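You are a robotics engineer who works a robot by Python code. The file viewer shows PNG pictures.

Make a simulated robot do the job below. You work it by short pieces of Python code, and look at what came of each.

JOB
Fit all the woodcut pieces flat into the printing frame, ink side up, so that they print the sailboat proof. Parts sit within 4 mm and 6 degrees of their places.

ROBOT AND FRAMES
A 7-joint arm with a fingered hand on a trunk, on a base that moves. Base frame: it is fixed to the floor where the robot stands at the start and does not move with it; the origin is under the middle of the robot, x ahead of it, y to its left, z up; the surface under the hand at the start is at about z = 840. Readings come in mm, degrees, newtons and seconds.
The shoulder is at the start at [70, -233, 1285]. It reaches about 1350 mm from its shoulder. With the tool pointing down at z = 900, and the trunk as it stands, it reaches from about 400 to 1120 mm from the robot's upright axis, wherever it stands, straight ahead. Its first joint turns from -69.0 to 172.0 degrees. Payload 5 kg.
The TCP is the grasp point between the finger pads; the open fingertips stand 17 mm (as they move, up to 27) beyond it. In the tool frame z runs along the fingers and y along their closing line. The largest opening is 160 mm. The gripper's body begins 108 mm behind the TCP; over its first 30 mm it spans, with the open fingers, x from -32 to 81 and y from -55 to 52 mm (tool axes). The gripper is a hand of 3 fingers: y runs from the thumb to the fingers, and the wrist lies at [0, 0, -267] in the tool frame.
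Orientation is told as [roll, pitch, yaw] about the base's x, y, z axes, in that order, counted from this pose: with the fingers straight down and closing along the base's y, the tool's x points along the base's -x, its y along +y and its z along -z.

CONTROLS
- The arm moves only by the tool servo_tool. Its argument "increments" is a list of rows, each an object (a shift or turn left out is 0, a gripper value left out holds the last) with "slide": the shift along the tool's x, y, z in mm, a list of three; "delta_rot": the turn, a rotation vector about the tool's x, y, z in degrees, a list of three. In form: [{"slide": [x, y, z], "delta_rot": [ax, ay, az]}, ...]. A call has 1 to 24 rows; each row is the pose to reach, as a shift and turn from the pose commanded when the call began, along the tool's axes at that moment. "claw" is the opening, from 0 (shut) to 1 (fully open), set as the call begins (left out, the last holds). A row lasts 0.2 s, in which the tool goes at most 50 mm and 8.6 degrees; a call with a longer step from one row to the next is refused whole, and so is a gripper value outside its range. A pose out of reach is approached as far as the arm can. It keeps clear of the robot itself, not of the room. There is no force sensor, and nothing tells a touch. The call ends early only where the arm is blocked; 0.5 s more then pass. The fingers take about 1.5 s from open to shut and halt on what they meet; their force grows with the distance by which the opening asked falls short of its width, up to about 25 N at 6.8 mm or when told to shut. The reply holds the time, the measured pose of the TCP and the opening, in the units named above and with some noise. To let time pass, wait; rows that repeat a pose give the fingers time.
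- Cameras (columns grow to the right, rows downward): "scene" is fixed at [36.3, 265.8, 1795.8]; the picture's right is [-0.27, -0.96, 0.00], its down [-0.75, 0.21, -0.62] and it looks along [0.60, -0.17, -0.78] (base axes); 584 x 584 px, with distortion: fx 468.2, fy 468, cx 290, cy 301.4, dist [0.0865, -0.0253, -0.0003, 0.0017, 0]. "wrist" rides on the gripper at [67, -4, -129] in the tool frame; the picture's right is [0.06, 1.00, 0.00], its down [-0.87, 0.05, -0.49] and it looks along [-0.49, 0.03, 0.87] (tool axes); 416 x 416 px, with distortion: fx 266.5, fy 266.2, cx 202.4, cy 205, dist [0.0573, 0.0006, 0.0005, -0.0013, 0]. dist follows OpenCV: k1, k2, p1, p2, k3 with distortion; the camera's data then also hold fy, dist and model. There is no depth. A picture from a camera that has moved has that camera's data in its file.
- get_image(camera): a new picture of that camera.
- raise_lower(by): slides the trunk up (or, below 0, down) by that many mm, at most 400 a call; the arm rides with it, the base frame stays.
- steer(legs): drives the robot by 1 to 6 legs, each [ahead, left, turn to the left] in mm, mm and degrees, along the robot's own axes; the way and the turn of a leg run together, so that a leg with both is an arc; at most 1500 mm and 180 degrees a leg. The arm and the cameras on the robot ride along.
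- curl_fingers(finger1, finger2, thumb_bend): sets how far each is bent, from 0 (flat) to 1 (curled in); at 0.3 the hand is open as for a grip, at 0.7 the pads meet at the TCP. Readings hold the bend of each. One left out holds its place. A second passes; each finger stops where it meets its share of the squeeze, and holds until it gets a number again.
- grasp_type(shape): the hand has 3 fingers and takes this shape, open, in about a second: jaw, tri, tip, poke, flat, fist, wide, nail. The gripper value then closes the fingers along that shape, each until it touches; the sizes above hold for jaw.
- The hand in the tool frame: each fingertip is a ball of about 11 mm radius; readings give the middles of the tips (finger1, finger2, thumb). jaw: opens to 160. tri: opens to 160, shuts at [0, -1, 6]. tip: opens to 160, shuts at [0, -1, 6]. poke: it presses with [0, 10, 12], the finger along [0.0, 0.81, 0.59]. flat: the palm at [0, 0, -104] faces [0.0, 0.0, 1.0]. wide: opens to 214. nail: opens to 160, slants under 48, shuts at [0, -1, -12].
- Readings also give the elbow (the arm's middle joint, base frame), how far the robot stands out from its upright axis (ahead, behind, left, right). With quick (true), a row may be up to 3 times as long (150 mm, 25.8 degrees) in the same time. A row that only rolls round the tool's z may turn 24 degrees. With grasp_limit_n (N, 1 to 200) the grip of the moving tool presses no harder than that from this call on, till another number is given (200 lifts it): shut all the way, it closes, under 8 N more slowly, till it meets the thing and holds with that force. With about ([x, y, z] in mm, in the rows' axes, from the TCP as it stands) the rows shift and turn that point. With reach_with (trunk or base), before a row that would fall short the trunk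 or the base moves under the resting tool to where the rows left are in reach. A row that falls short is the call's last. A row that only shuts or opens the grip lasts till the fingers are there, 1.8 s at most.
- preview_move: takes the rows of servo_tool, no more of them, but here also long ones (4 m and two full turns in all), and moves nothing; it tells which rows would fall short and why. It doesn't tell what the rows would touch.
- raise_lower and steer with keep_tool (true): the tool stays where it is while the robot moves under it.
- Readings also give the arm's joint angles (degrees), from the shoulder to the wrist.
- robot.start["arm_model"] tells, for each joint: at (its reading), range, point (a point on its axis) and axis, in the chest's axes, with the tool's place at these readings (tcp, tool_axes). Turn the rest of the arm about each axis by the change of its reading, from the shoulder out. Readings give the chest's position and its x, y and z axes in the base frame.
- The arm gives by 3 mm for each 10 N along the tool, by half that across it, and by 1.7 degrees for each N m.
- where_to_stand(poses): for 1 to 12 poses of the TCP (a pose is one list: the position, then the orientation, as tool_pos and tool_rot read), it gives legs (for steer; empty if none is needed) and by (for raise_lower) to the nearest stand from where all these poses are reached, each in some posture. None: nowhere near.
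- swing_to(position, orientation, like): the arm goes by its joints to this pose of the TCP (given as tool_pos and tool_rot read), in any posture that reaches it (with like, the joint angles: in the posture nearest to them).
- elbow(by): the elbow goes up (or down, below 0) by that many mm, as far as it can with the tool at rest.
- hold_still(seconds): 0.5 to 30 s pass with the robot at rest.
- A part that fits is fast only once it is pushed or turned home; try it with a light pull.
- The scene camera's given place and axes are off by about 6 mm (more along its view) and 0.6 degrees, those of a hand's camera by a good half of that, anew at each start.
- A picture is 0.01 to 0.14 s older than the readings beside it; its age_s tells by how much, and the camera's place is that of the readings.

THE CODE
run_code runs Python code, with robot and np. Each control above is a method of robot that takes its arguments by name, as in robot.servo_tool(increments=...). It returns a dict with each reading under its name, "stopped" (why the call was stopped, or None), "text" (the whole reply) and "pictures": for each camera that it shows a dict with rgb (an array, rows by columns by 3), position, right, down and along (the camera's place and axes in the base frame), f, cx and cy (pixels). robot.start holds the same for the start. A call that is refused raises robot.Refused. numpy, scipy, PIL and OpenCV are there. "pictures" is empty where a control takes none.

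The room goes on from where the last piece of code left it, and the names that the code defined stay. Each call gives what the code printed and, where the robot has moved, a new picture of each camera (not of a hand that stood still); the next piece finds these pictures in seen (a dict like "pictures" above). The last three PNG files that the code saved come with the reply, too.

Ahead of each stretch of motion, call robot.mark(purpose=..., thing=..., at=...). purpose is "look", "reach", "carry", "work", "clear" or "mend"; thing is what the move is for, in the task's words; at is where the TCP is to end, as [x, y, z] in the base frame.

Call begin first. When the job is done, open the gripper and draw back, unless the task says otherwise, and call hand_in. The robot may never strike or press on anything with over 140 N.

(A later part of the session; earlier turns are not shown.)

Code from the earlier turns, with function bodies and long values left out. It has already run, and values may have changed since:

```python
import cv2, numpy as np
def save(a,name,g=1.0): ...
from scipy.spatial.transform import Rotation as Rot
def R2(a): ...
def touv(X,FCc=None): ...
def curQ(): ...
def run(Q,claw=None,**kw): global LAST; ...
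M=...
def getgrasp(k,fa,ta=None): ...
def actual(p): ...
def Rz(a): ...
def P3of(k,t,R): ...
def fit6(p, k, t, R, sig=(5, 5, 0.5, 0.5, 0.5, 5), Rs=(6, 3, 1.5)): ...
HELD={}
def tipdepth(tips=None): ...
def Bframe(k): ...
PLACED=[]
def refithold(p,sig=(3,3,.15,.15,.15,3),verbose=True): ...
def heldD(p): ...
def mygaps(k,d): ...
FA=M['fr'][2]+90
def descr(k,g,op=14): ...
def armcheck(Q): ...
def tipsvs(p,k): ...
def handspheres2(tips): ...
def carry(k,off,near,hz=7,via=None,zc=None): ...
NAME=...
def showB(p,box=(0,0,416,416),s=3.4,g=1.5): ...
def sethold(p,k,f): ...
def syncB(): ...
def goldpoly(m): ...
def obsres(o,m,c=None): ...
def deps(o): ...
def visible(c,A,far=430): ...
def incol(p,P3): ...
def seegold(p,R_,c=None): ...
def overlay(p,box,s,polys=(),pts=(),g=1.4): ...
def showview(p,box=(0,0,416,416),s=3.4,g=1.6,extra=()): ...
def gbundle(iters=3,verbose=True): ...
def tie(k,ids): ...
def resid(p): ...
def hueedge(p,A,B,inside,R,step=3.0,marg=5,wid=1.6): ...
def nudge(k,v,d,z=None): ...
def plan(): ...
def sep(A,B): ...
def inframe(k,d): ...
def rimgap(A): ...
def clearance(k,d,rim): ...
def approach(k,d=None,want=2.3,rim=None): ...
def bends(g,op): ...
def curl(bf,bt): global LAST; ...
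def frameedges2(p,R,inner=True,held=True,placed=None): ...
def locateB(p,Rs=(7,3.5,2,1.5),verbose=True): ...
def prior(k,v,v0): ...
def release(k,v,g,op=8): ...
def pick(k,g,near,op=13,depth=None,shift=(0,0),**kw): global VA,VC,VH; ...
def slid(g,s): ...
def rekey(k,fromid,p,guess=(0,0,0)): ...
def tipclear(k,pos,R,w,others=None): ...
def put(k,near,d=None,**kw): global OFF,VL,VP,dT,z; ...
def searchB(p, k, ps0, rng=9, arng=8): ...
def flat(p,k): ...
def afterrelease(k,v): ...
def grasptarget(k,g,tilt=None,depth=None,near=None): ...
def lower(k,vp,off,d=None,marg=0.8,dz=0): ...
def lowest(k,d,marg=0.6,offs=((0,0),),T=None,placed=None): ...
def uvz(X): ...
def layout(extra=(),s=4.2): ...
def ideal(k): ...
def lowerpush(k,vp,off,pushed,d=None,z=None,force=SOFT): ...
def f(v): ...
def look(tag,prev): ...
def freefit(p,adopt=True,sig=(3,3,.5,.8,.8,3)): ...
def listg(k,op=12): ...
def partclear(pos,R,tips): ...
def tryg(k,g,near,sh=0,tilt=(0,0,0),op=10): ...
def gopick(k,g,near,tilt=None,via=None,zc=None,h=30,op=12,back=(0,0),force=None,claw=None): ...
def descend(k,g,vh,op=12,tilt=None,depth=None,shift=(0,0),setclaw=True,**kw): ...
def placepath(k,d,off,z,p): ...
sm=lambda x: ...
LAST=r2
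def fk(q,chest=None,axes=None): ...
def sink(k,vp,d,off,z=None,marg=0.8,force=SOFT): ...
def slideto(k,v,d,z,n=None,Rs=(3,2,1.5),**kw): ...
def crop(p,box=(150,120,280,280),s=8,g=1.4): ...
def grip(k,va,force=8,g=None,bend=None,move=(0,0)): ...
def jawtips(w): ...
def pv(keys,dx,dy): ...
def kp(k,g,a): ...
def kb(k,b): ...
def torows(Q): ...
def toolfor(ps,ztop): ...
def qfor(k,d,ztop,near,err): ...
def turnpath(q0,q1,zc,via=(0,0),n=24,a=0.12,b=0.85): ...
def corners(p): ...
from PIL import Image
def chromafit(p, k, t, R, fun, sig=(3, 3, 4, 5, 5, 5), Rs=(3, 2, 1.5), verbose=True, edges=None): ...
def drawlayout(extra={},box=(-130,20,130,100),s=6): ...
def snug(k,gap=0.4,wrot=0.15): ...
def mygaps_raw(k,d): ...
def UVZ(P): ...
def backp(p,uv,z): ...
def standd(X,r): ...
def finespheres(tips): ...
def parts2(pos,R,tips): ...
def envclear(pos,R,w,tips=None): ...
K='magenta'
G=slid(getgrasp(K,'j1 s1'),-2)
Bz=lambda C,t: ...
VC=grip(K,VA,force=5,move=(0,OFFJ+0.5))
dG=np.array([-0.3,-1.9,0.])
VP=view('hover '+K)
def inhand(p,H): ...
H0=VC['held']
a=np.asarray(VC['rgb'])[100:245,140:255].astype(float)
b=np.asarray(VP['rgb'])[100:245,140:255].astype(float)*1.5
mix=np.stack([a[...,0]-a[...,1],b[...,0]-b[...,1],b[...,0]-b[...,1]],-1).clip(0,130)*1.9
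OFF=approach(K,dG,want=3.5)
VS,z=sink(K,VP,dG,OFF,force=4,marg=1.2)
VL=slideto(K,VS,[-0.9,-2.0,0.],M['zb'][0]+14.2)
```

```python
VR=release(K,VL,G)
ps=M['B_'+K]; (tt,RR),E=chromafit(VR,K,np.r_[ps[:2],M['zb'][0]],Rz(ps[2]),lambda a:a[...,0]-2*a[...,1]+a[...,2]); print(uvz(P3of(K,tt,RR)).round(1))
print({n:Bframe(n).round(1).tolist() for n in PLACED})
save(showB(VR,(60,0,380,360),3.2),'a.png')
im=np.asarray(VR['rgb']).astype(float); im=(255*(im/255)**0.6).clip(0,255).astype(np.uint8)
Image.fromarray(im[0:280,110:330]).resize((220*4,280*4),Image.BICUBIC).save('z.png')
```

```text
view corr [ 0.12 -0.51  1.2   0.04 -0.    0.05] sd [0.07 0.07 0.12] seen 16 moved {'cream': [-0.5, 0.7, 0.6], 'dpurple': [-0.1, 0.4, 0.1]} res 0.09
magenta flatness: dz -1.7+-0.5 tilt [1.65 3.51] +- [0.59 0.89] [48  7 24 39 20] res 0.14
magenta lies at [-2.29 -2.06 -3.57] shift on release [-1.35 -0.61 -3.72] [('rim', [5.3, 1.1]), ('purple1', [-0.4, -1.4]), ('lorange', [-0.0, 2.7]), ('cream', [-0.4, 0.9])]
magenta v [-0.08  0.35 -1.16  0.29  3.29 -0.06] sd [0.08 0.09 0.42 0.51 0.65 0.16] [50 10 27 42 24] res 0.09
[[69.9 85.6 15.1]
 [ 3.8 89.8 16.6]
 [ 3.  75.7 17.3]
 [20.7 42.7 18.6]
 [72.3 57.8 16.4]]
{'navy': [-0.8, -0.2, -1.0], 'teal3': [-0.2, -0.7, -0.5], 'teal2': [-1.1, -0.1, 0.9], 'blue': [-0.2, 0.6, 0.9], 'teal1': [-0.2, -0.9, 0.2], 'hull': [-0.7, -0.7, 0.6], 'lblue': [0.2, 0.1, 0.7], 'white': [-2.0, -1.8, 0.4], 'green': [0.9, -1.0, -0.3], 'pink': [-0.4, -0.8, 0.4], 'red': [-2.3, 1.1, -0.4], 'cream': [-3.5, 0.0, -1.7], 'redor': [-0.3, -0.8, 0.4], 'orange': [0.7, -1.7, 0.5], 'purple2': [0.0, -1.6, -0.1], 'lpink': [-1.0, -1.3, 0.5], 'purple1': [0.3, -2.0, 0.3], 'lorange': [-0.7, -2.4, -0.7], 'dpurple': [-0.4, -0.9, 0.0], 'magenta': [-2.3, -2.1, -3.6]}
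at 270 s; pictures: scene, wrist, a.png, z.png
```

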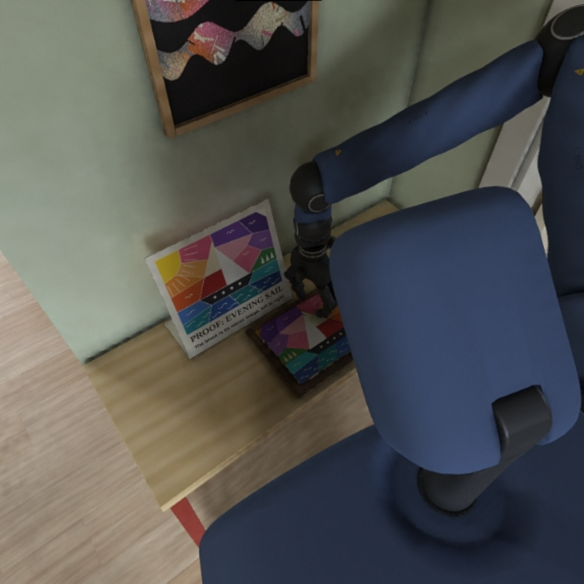

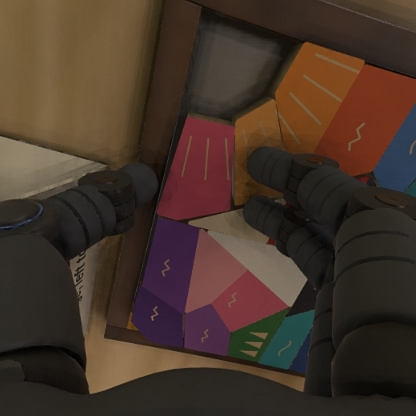

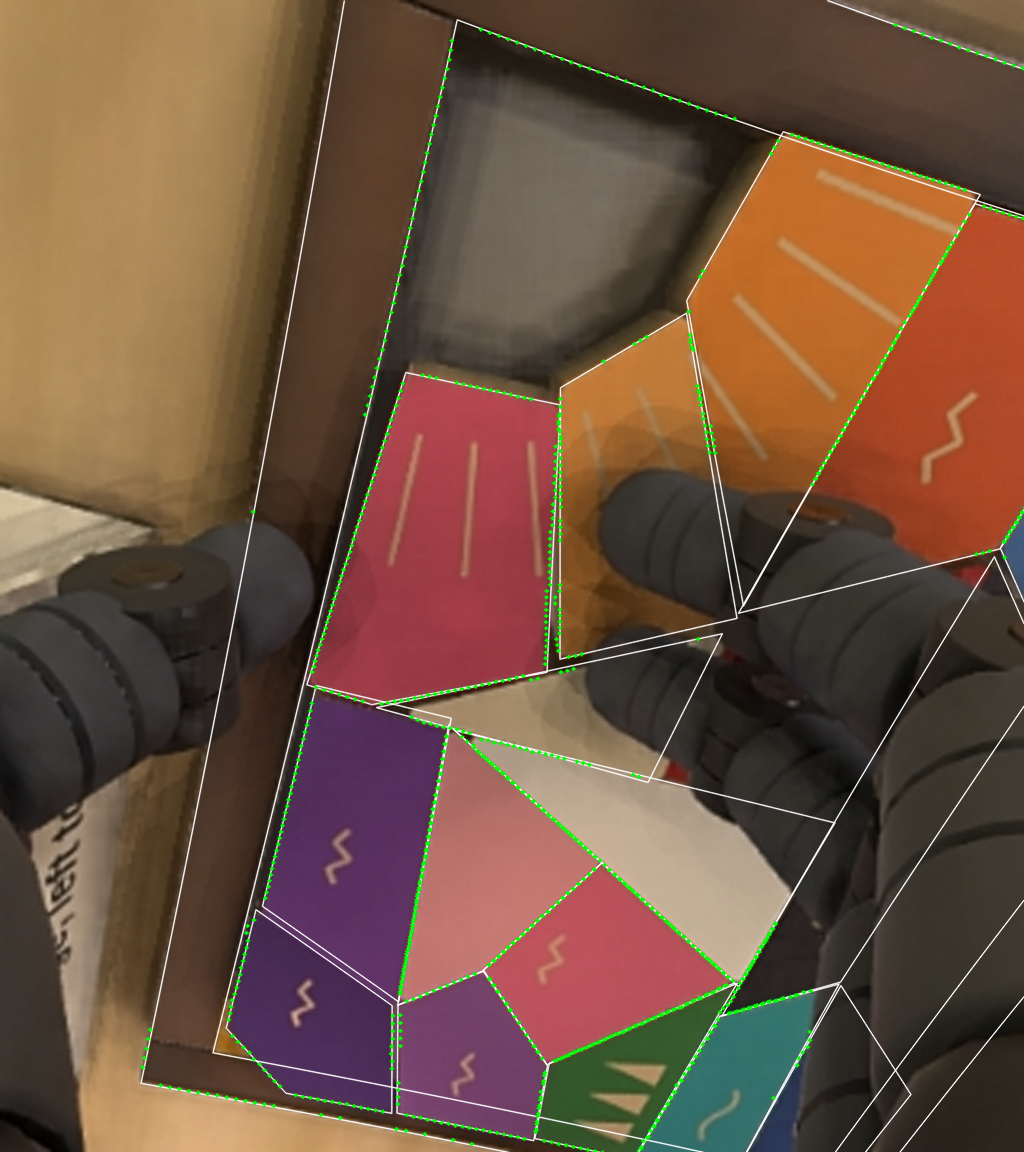

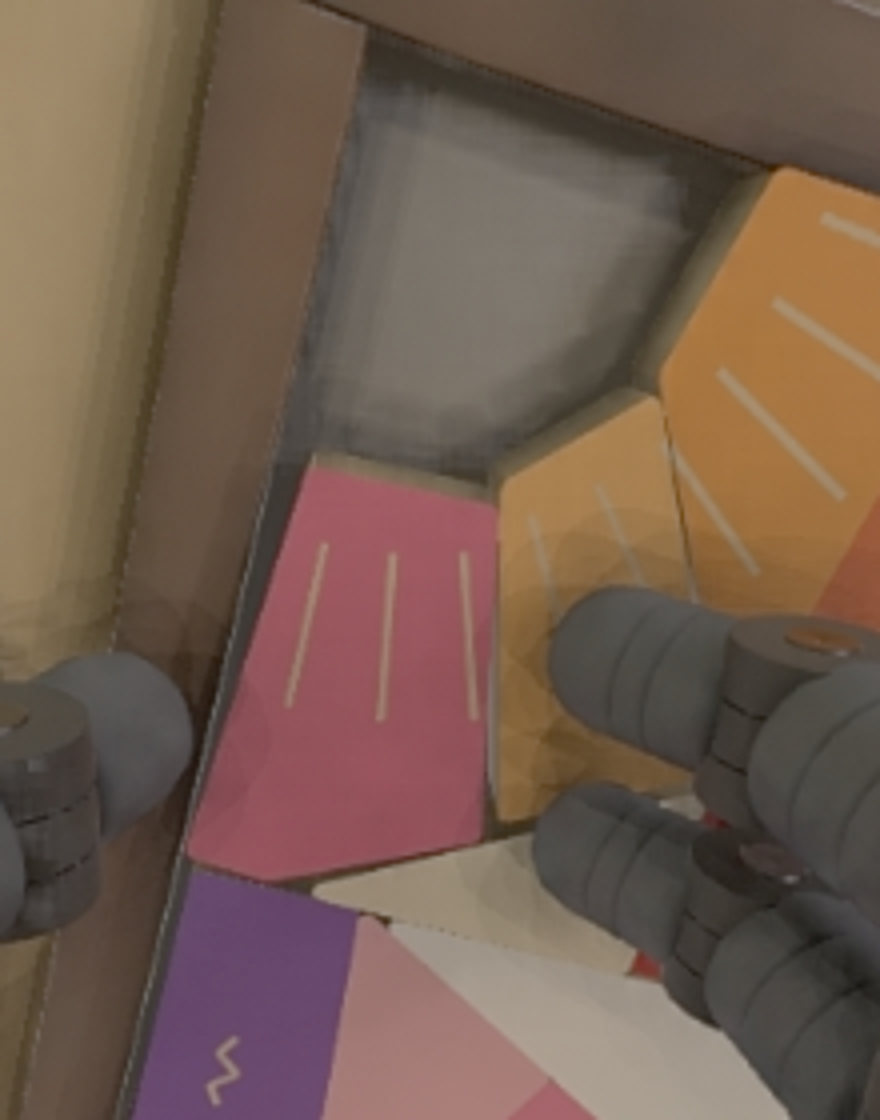

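```python
VR_mag=VR
K='yellow'; G=getgrasp(K,'l1 TL'); print(descr(K,G),G)
VH=gopick(K,G,FA+58,claw=(G['w']+13)/160,via=R2(FA-90)@np.array([0,-8]))
print(M['T_yellow'],touv(M['T_yellow'][:2]))
save(showview(VH,s=2.6,g=1.3),'a.png')
```

```text
yellow   F l1-TL T t1-s1 s 1 a [0 0] at 8 m 7.1 w 44 | pick 58 (84.1, 'back') (99, None) | place 180 (59.3, 'stand') {'fe': 4, 'te': 1, 's': np.float64(1.0), 'al': np.float64(8.479677917591875), 'm': np.float64(7.06691024673129), 'cost': np.float64(3.739627183320421), 'w': np.float64(44.29043264810076), 'c': array([-0.8,  1. ]), 'y': array([1., 0.]), 'phi': np.float64(-179.9997605417759)}
8 rows; clear (15.9, 'stand') phi 58 (101, 'casing')
t 272.3 pos [820.4, -94.5, 893.9] err [-1.08  1.74  2.61] [-0.38  0.17 -0.33] w 56.2 tips [[15.0, 39.3, 5.9], [-14.6, 38.7, 6.7], [0.5, -41.3, 6.0]] 
  q [110.4, 35.9, -124.5, 104.8, -64.9, 10.1, -14.0] elbow uv [ 397.46 -223.14] 1430.4 chest [66.5, 125.7, 1284.8]
['yellow'] [ 1.02  0.12  0.83 -0.02 -0.02  0.06] [0.17 1.88 2.08]
[820.65 -93.08 170.51] [197.94 114.89]
at 272 s; pictures: scene, wrist, a.png
```

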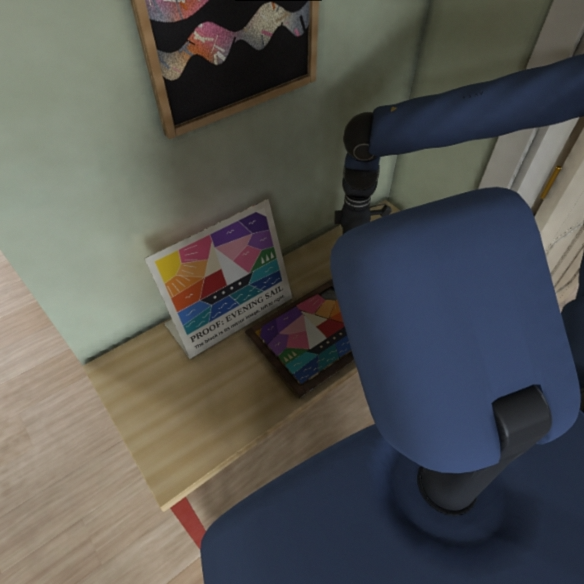

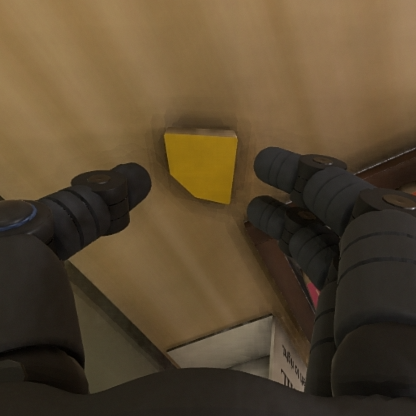

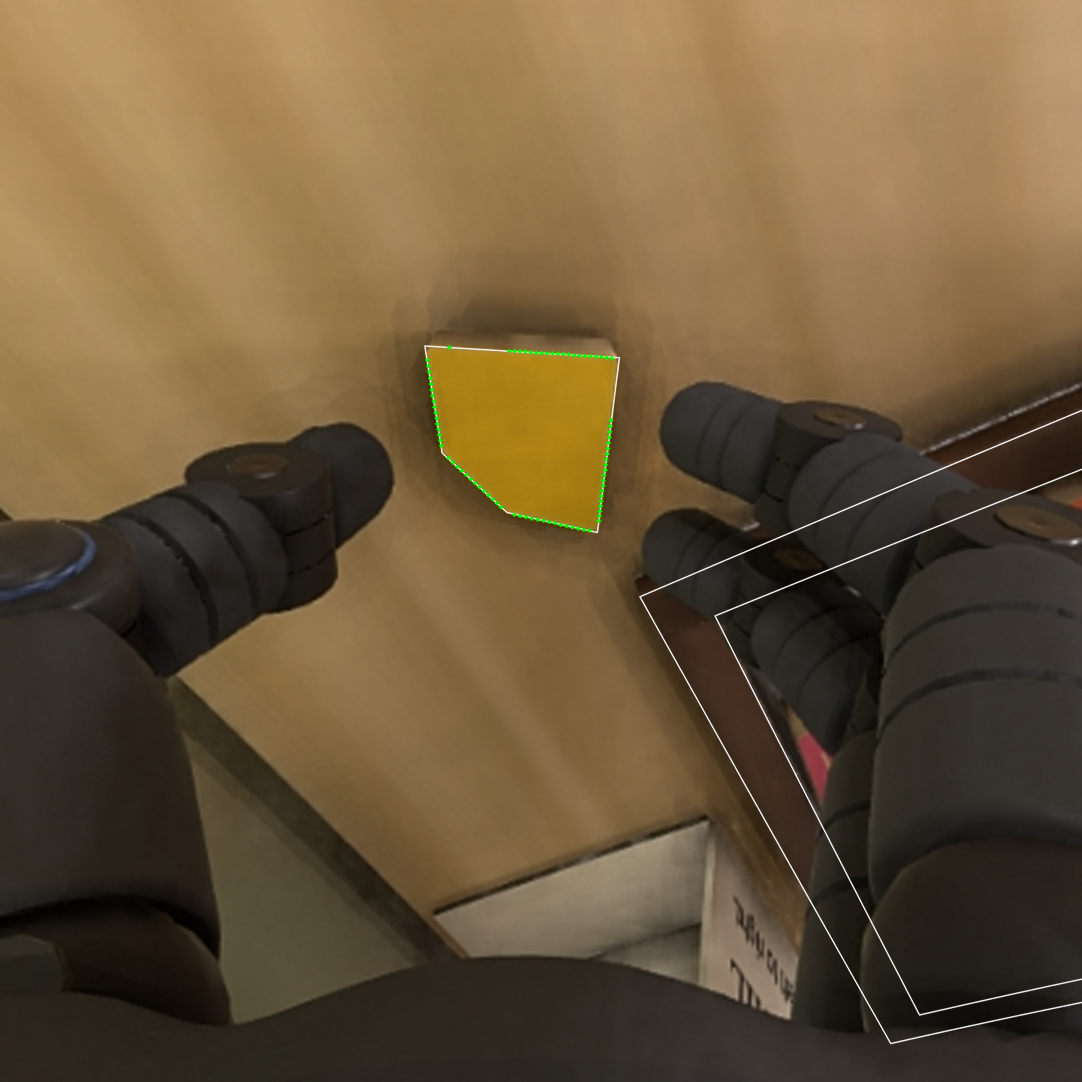

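```python
VA,dep,cl=descend(K,G,VH,op=12,depth=0.8)
save(showview(VA,s=2.6,g=1.3),'a.png')
```

```text
clear (84.3, 'back') (99, None)
t 273.3 w 56.2 jaw err [0.96 1.4  0.  ] depth [1.04 1.18 0.5 ] side gaps [8.11 7.42 5.93] cmd err [-1.6   1.22  2.02]
at 273 s; pictures: scene, wrist, a.png
```

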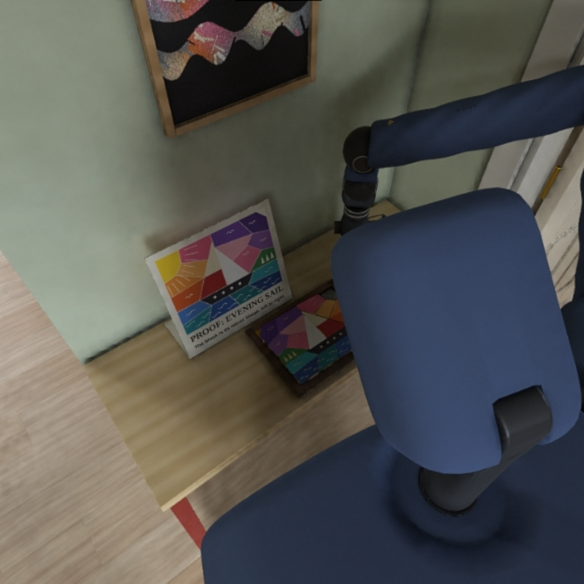

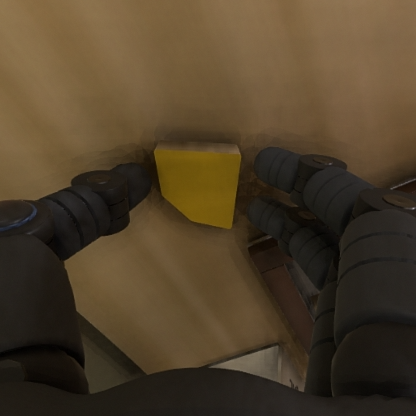

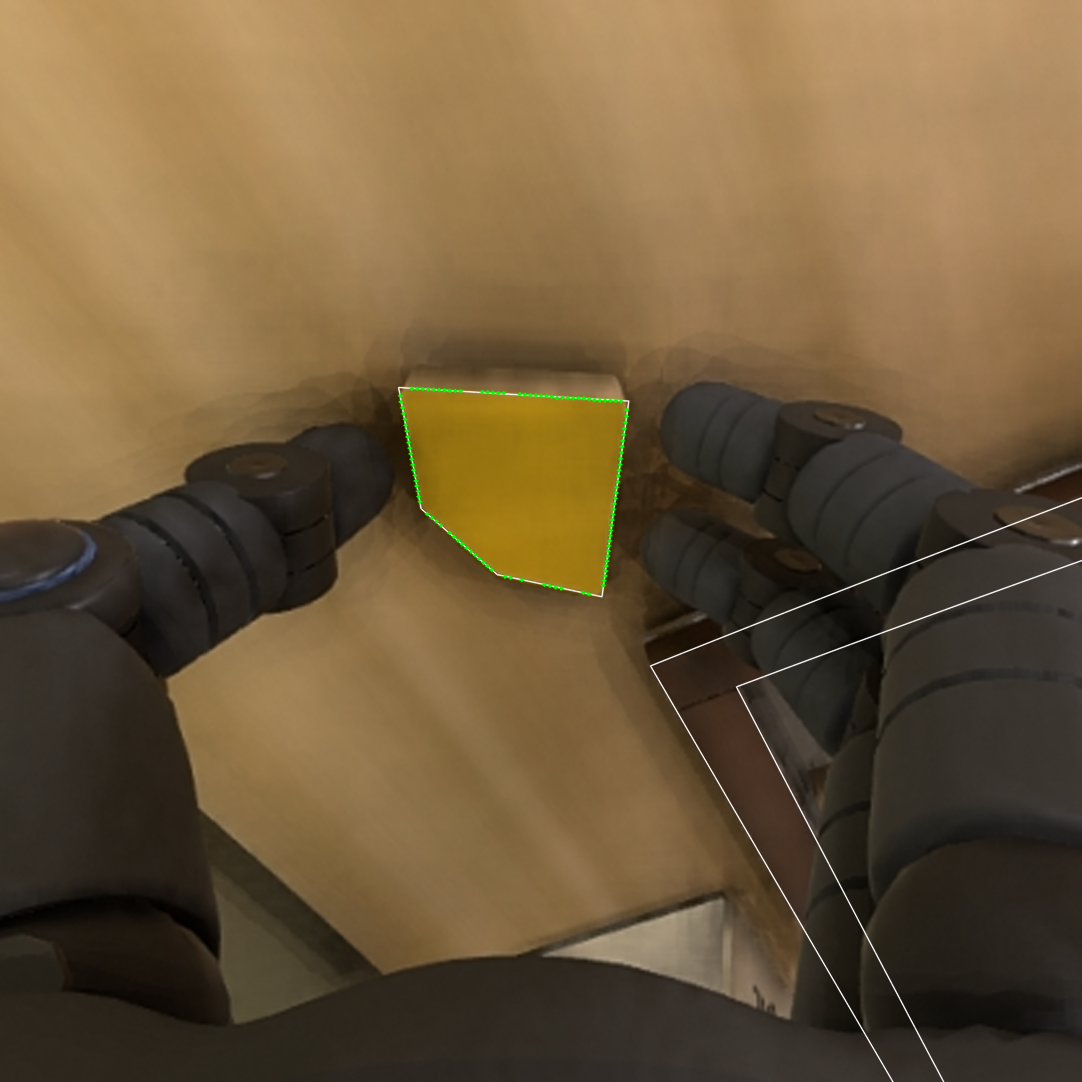

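```python
VC=grip(K,VA,force=6,move=(0,1))
H0=VC['held']
save(showB(VC,s=2.6,g=1.3),'a.png')
dG=np.array([-1.4,-1.6,0.]); print(mygaps(K,dG)); OFF=approach(K,dG,want=3.3); print(lowest(K,dG))
```

```text
w 39.5 [[15.0, 30.6, 6.9], [-14.8, 30.5, 6.0], [0.4, -31.9, 5.5]] piece moved [-0.48 -0.04  0.29  0.48 -0.02 -1.09] cnt [38  7 12  5 11] res 0.08 tips in piece [[29.2, 17.3, -0.9], [29.6, -12.5, -1.2], [-33.0, 1.7, -0.3]] []
[('rim', [2.8, 2.8]), ('rim', [2.8, 2.8]), ('magenta', [2.5, 0.7]), ('lorange', [1.1, 0.8]), ('orange', [0.2, 0.4])]
approach offset [2.57 3.06] clearance 3.7 over rim
(np.float64(878.3485113602437), 'magenta')
at 275 s; pictures: scene, wrist, a.png
```

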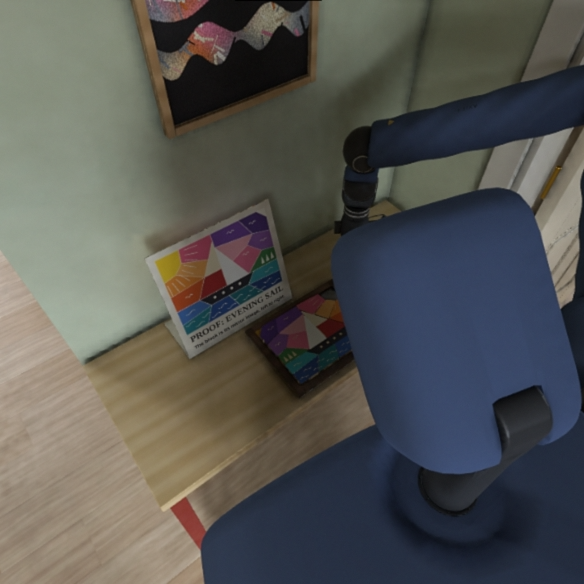

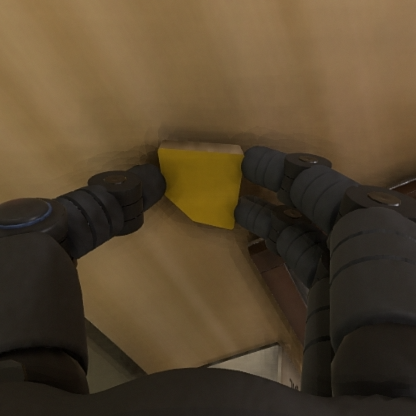

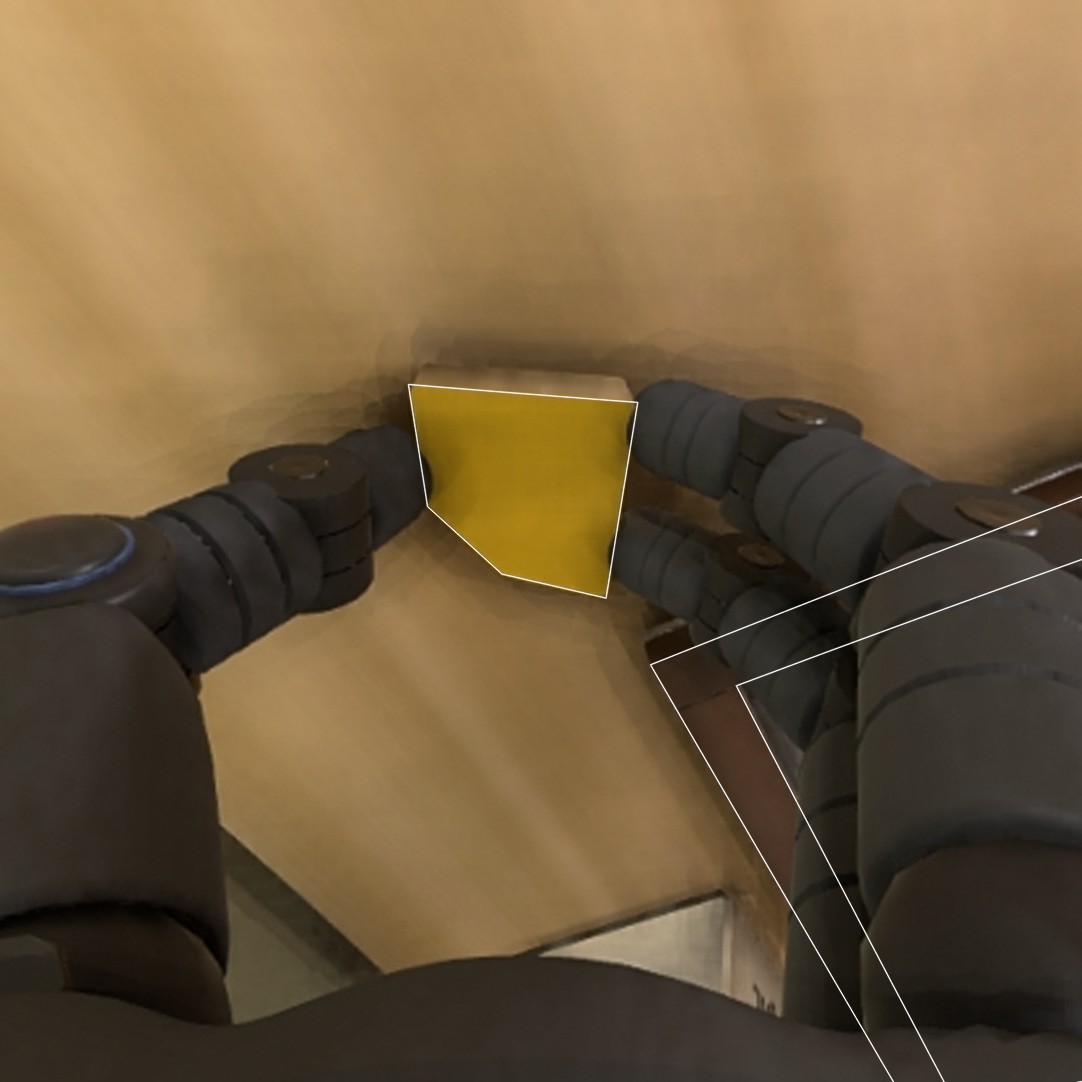

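```python
VP=carry(K,dG[:2]+OFF-ideal(K)[:2]+[0.3,0.8],FA+180)
def inhand(p,H,fun=lambda a:a[...,0]+a[...,1]-2*a[...,2]):
    a,R=actual(p); t=a+R@H['t']; Rw=R@H['R']
    f=fit6(p,K,t,Rw,sig=(3,3,3,5,5,3),Rs=(3,2,1.5)); (t2,R2_),E=chromafit(p,K,t,Rw,fun,verbose=False)
    return [np.r_[R.T@(tt_-t),np.degrees(R.T@Rot.from_matrix(RR_@Rw.T).as_rotvec())].round(2) for tt_,RR_ in((f['t'],f['R']),(t2,R2_))]
print('pick ',*inhand(VC,H0)); print('hover',*inhand(VP,H0))
print(corners(VP)); print({n:Bframe(n).round(1).tolist() for n in PLACED})
save(showB(VP,(0,0,416,380),3.0),'a.png')
```

```text
18 rows; clear (54.6, 'stand') phi 181.0629699013067
t 278.8 pos [739.8, -16.7, 897.1] err [-2.83  1.86  4.77] [-0.3   0.01 -0.16] w 39.5 tips [[15.0, 30.6, 6.9], [-14.4, 30.2, 5.3], [0.4, -31.9, 5.5]] 
  q [113.0, 31.4, -125.5, 116.2, -61.2, 6.9, -122.3] elbow uv [ 367.57 -196.54] 1456.8 chest [66.3, 126.1, 1284.9]
in hand: change [-0.07  0.07 -0.08 -0.   -0.01  0.06] cnt [39  7  4  0  9] res 0.11
view corr [ 0.04 -0.21 -0.81 -0.01 -0.03 -0.21] sd [0.1  0.15 0.25] seen 11 moved {'blue': [-0.8, 0.2, -0.4], 'teal1': [0.6, 0.0, -0.1], 'hull': [0.2, -0.8, -0.7], 'lblue': [-0.4, 0.3, -0.1], 'redor': [-0.4, 0.2, -0.0], 'orange': [-0.3, 0.4, -0.1]} res 0.15
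held (array([ 1.01,  0.61, -0.17]), np.float64(26.920958403192117), np.float64(0.40088231445805245)) cmd err [-1.61  1.76  3.55]
pick  [-0.05  0.01  0.09 -0.04 -0.44 -0.11] [-0.49  0.    1.05 -0.1  -1.7  -0.39]
hover [-0.13 -0.07  0.4   0.33  0.21 -0.08] [-0.44 -0.13  1.08 -0.26 -1.33 -0.35]
[[120.8, 90.1, 27.0], [73.3, 90.3, 26.7], [77.4, 62.6, 26.8], [95.1, 46.0, 26.9], [120.7, 41.0, 27.1]]
{'navy': [-0.8, -0.2, -1.0], 'teal3': [-0.2, -0.7, -0.5], 'teal2': [-1.1, -0.1, 0.9], 'blue': [-0.7, -0.0, 0.5], 'teal1': [-0.0, -0.3, 0.1], 'hull': [0.2, -0.8, -0.1], 'lblue': [-0.3, -0.2, 0.6], 'white': [-2.0, -1.8, 0.4], 'green': [0.9, -1.0, -0.3], 'pink': [-0.4, -0.8, 0.4], 'red': [-2.3, 1.1, -0.4], 'cream': [-3.6, 0.0, -1.5], 'redor': [-0.6, -1.0, 0.4], 'orange': [0.3, -1.8, 0.5], 'purple2': [0.0, -1.6, -0.1], 'lpink': [-0.9, -1.4, 0.3], 'purple1': [0.2, -2.0, 0.2], 'lorange': [-0.7, -2.4, -0.7], 'dpurple': [-0.4, -0.9, 0.0], 'magenta': [-2.4, -2.3, -3.7]}
at 279 s; pictures: scene, wrist, a.png
```

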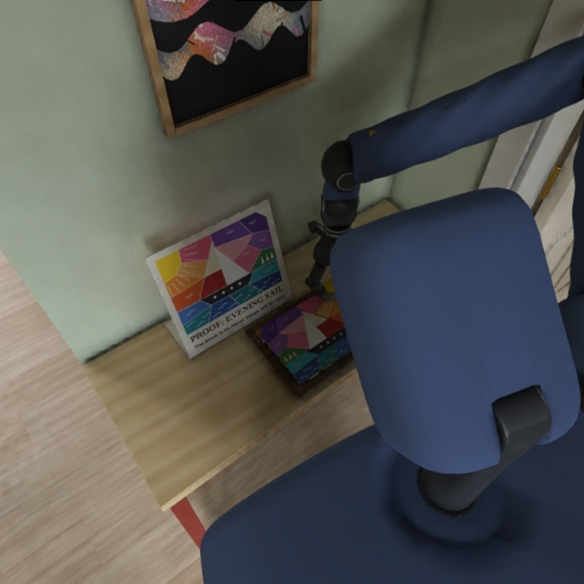

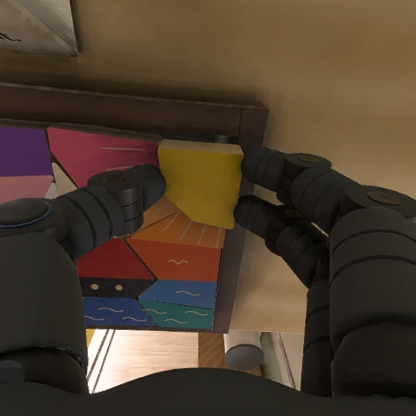

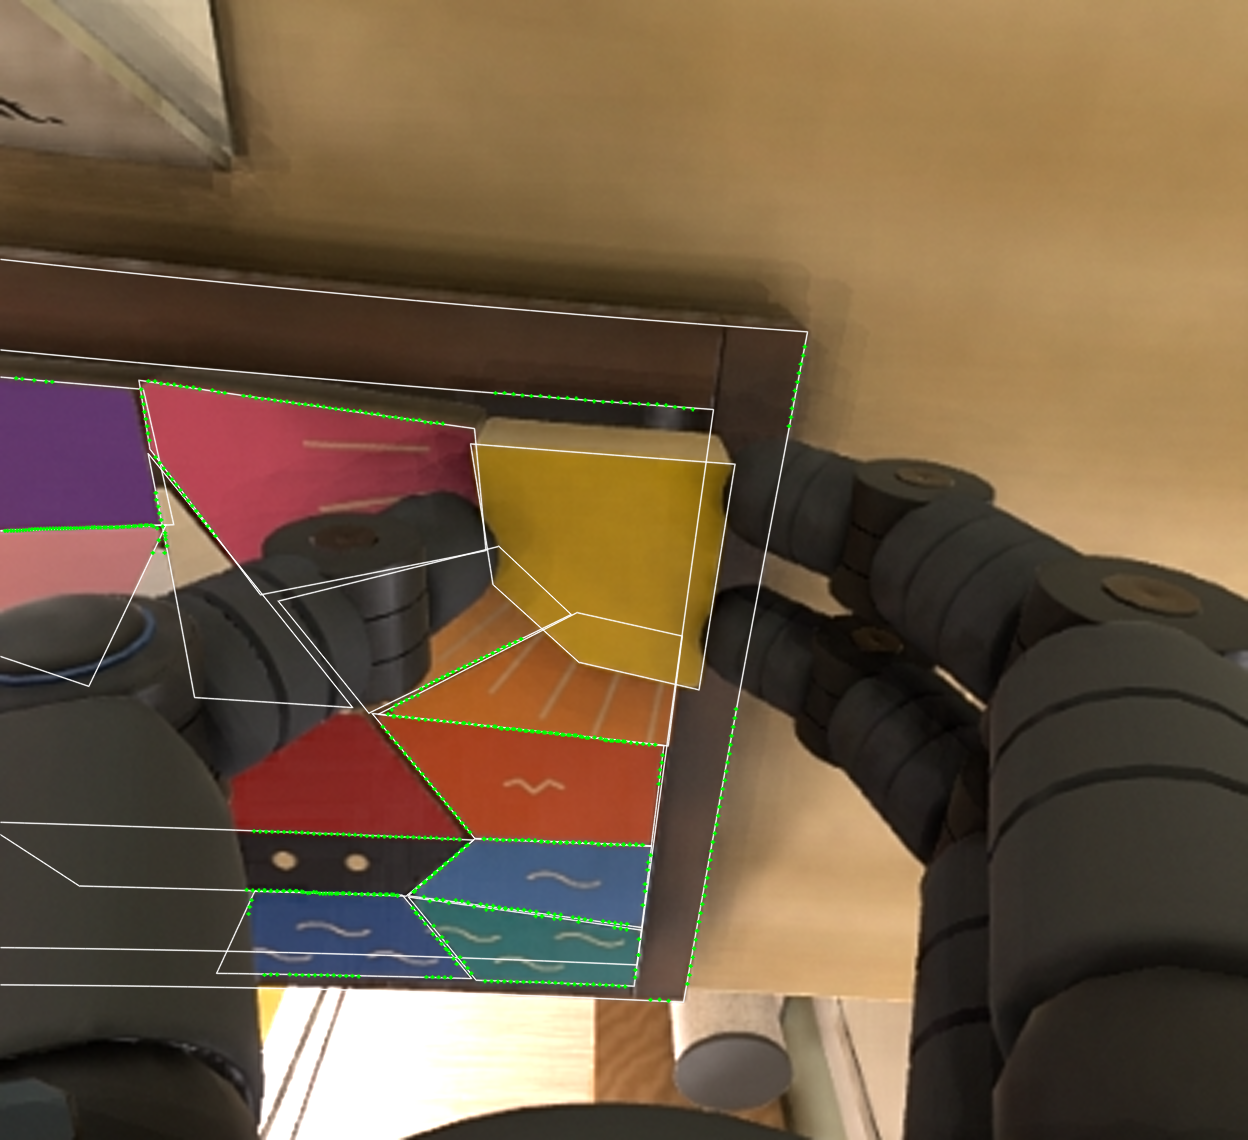

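```python
OFF=approach(K,dG,want=3.3)
VS,z=sink(K,VP,dG,OFF,force=4,marg=1.0)
print(corners(VS)); print('in hand',*inhand(VS,H0))
save(showB(VS,(0,0,416,380),3.0),'a.png')
```

```text
approach offset [2.25 2.68] clearance 3.5 over rim
release height 14.7 (magenta)
in hand: change [-0.06  0.07 -0.02  0.   -0.    0.06] cnt [40  7  1  0 10] res 0.09
view corr [ 0.05  0.43 -0.68  0.05 -0.01 -0.08] sd [0.2  0.17 0.25] seen 10 moved {'teal1': [0.0, 0.2, -0.4]} res 0.14
t 279.8 w 39.5 held (array([ 1.29,  0.72, -0.12]), np.float64(14.341221847508223), np.float64(0.2636971239078554)) [('rim', [0.6, 0.5]), ('rim', [0.1, 0.0]), ('magenta', [5.7, 4.0]), ('lorange', [5.0, 4.7]), ('orange', [3.2, 3.5])] cmd err [-1.72  1.22  2.61]
[[120.9, 90.4, 14.4], [73.5, 90.5, 14.5], [77.5, 62.8, 14.4], [95.3, 46.2, 14.3], [120.8, 41.3, 14.2]]
in hand [-0.08 -0.15  0.26  0.18  0.35 -0.17] [-0.4  -0.22  1.05 -0.44 -1.25 -0.42]
at 280 s; pictures: scene, wrist, a.png
```

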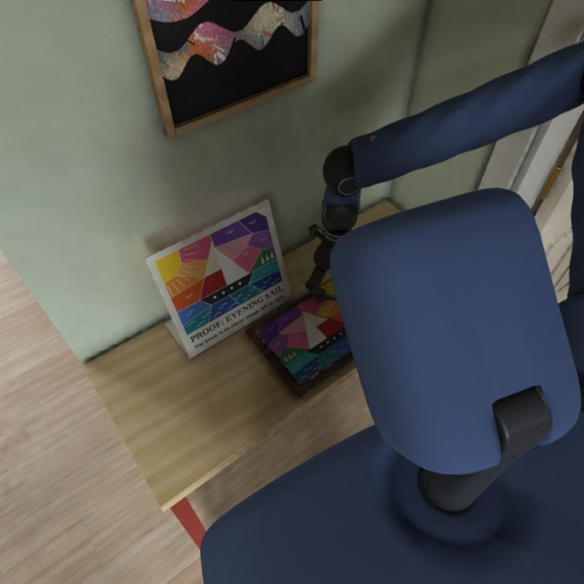

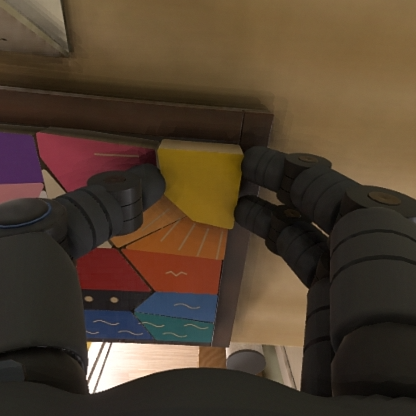

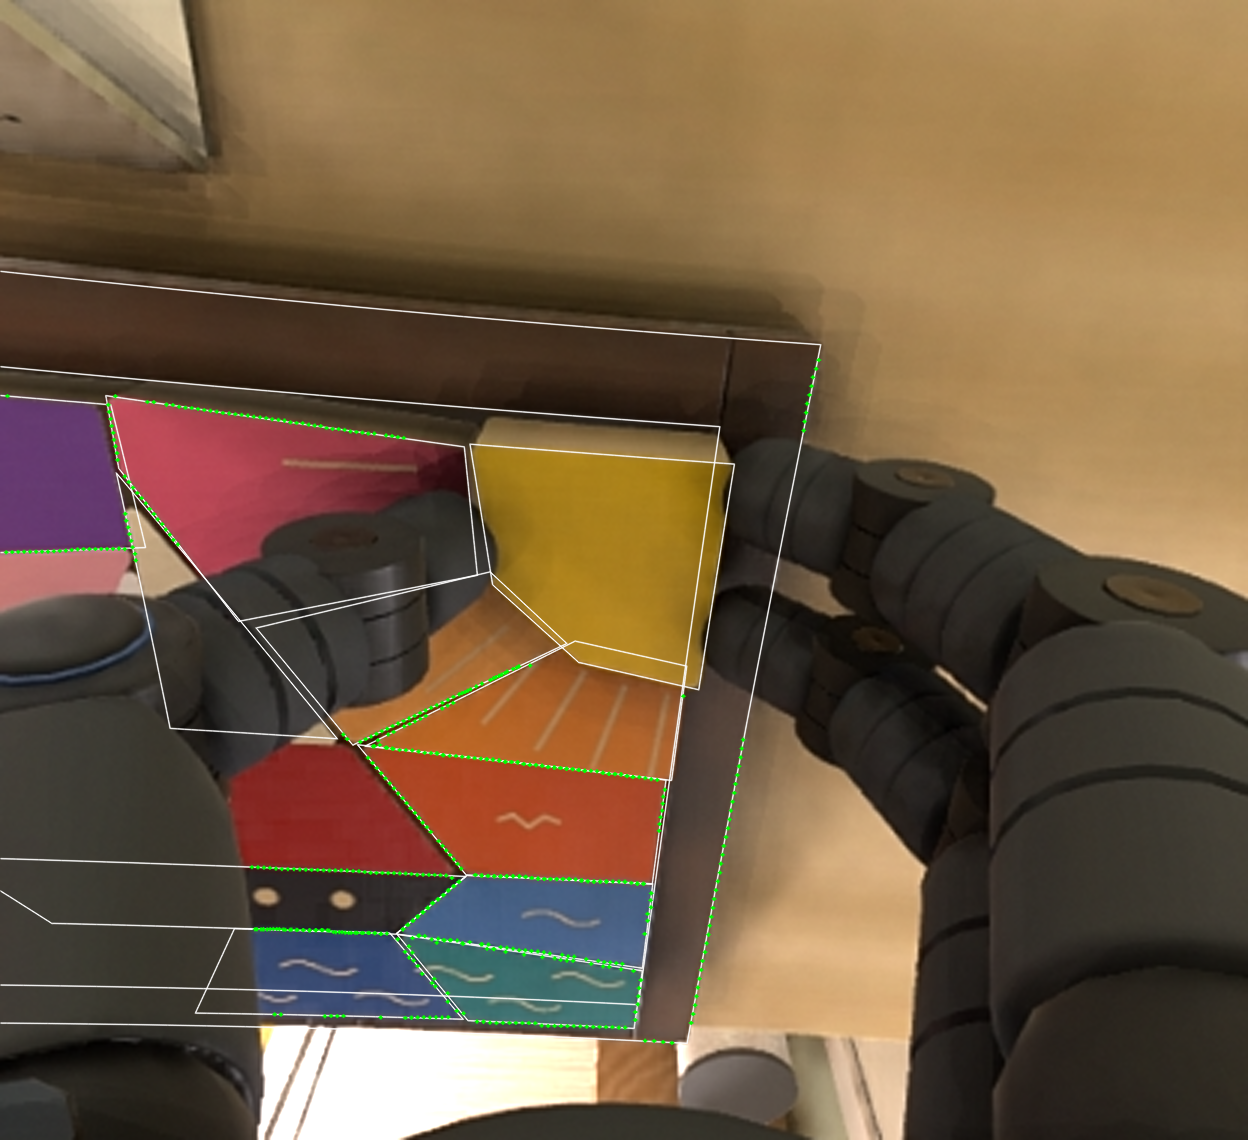

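```python
VL=slideto(K,VS,[-1.3,-1.6,0.],M['zb'][0]+14.6)
print(corners(VL)); print('in hand',*inhand(VL,H0))
save(showB(VL,(60,60,330,300),4.5),'a.png')
```

```text
in hand: change [ 0.06 -0.34 -0.02  0.   -0.02  0.11] cnt [39  8  2  0  9] res 0.09
view corr [-0.51 -0.56 -0.88 -0.02 -0.07 -0.17] sd [0.09 0.14 0.23] seen 11 moved {'blue': [0.1, 0.1, -0.5], 'teal1': [0.1, 0.1, -0.6], 'red': [-1.3, -0.7, -0.1]} res 0.14
t 280.7 w 39.0 held (array([-1.33, -1.87, -0.02]), np.float64(14.015670079317488), np.float64(0.45360453658411176)) [('rim', [3.1, 3.1]), ('rim', [2.7, 2.7]), ('magenta', [2.7, 0.9]), ('lorange', [1.4, 1.0]), ('orange', [0.2, 0.4])] cmd err [-2.01  1.52  2.08]
free fit [ 0.05  0.02 -0.18  0.29 -1.12  0.01] +- [0.19 0.11 0.37 1.56 0.59 0.5 ] res 0.07 [39  8  2  1  9]
[[118.3, 87.6, 13.8], [70.8, 87.6, 13.8], [75.0, 59.9, 14.0], [92.7, 43.4, 14.2], [118.3, 38.5, 14.2]]
in hand [-0.1   0.18  0.41 -0.13  1.26 -0.31] [-0.43  0.14  1.29  0.05  0.09 -0.46]
at 281 s; pictures: scene, wrist, a.png
```

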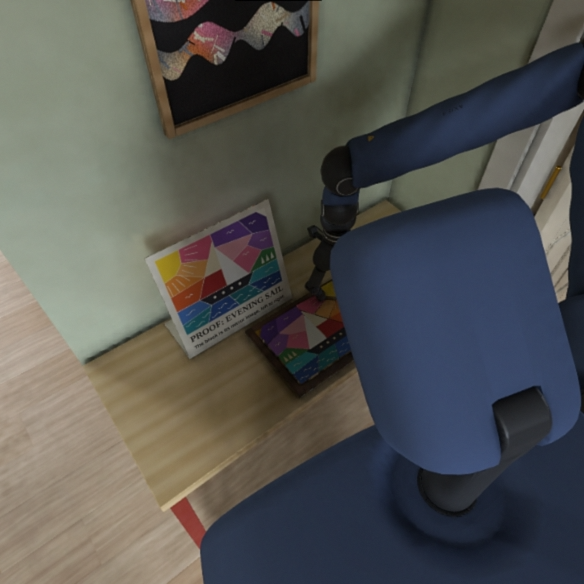

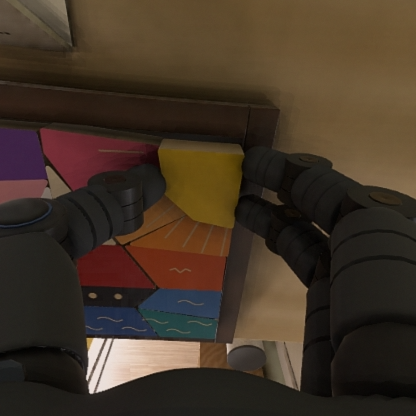

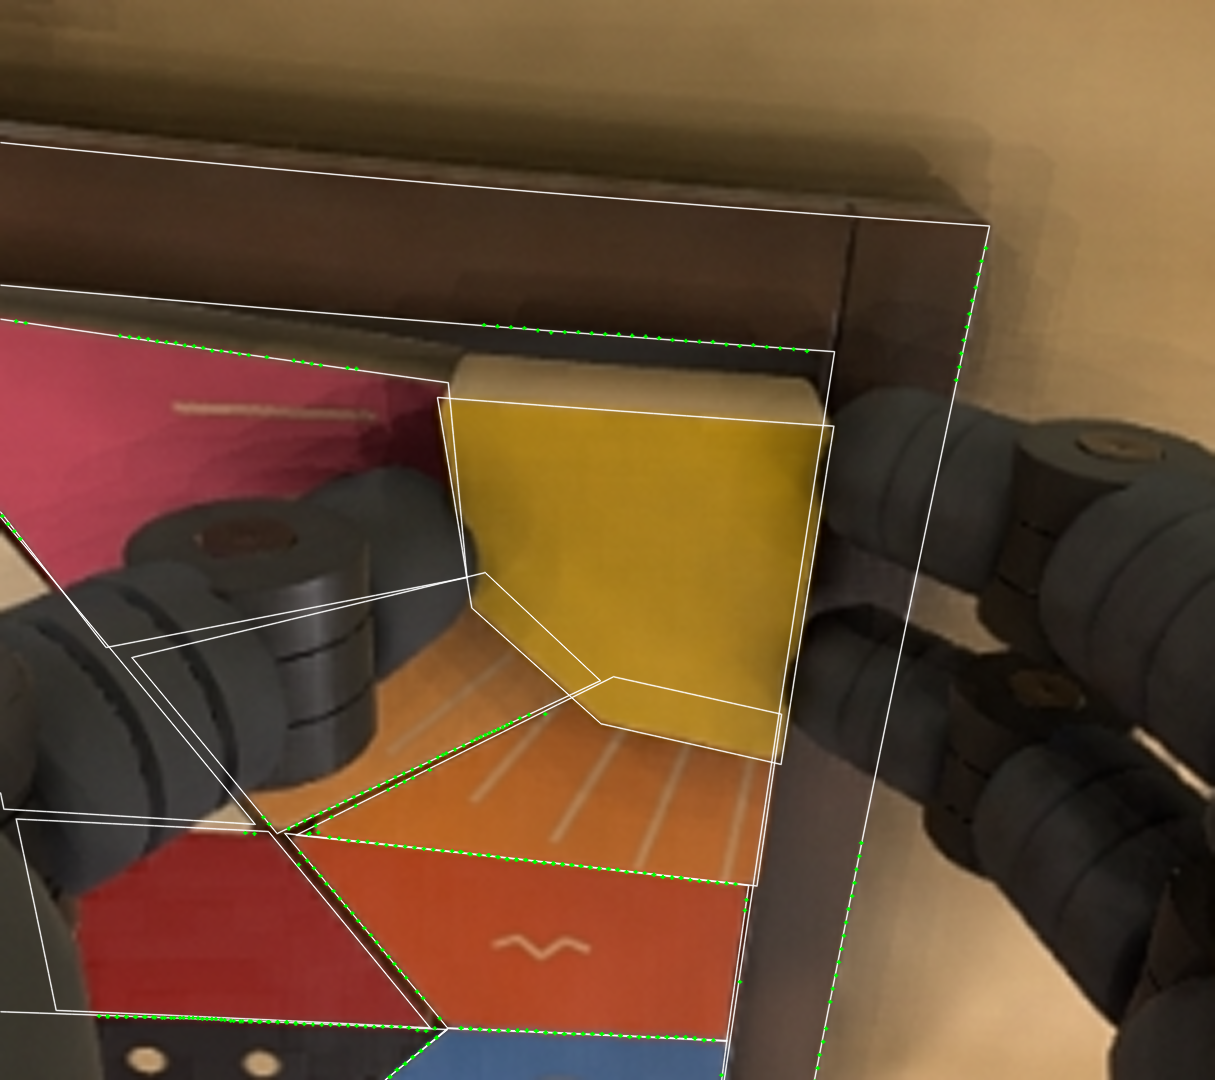

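```python
robot.mark(purpose='clear',thing=NAME[K],at=LAST['tool_pos'])
q=curQ(); q[2]+=1.2
r=run(np.array([q,q]),claw=(G['w']+8)/160); print(r['t'],r['grip_width'])
VR=afterrelease(K,VL)
print({n:Bframe(n).round(1).tolist() for n in PLACED})
save(showB(VR,(60,60,330,300),4.5),'a.png')
im=np.asarray(VR['rgb']).astype(float); im=(255*(im/255)**0.6).clip(0,255).astype(np.uint8)
Image.fromarray(im[80:280,100:300]).resize((200*5,200*5),Image.BICUBIC).save('z.png')
```

```text
281.5 48.4
view corr [ 1.01  0.26 -0.56 -0.08 -0.1  -0.23] sd [0.11 0.13 0.17] seen 12 moved {'lblue': [-0.4, -0.1, 0.0], 'red': [-0.5, -0.2, 0.1], 'yellow': [1.4, 0.7, -0.1]} res 0.11
yellow flatness: dz -0.4+-0.3 tilt [0.11 0.42] +- [0.65 0.49] [28 19 14 16 32] res 0.06
yellow lies at [-1.03 -1.07 -0.12] shift on release [ 0.3  0.8 -0.1] [('rim', [2.4, 2.3]), ('rim', [2.5, 2.4]), ('magenta', [3.3, 1.7]), ('lorange', [2.1, 1.7]), ('orange', [1.5, 1.6])]
{'navy': [-0.8, -0.2, -1.0], 'teal3': [-0.2, -0.7, -0.5], 'teal2': [-1.1, -0.1, 0.9], 'blue': [-1.0, 0.1, 0.1], 'teal1': [-0.5, -0.3, -0.5], 'hull': [0.5, -0.7, -0.1], 'lblue': [-0.6, -0.7, 0.7], 'white': [-2.0, -1.8, 0.4], 'green': [0.9, -1.0, -0.3], 'pink': [-0.4, -0.8, 0.4], 'red': [-2.7, -1.5, -0.4], 'cream': [-3.6, -0.1, -1.6], 'redor': [-0.9, -1.3, 0.1], 'orange': [0.5, -2.2, 0.1], 'purple2': [0.0, -1.6, -0.1], 'lpink': [-0.9, -1.4, 0.3], 'purple1': [0.1, -1.9, 0.0], 'lorange': [-0.9, -2.5, -1.1], 'dpurple': [-0.4, -0.9, 0.0], 'magenta': [-2.6, -2.4, -3.5], 'yellow': [-1.0, -1.1, -0.1]}
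at 281 s; pictures: scene, wrist, a.png, z.png
```

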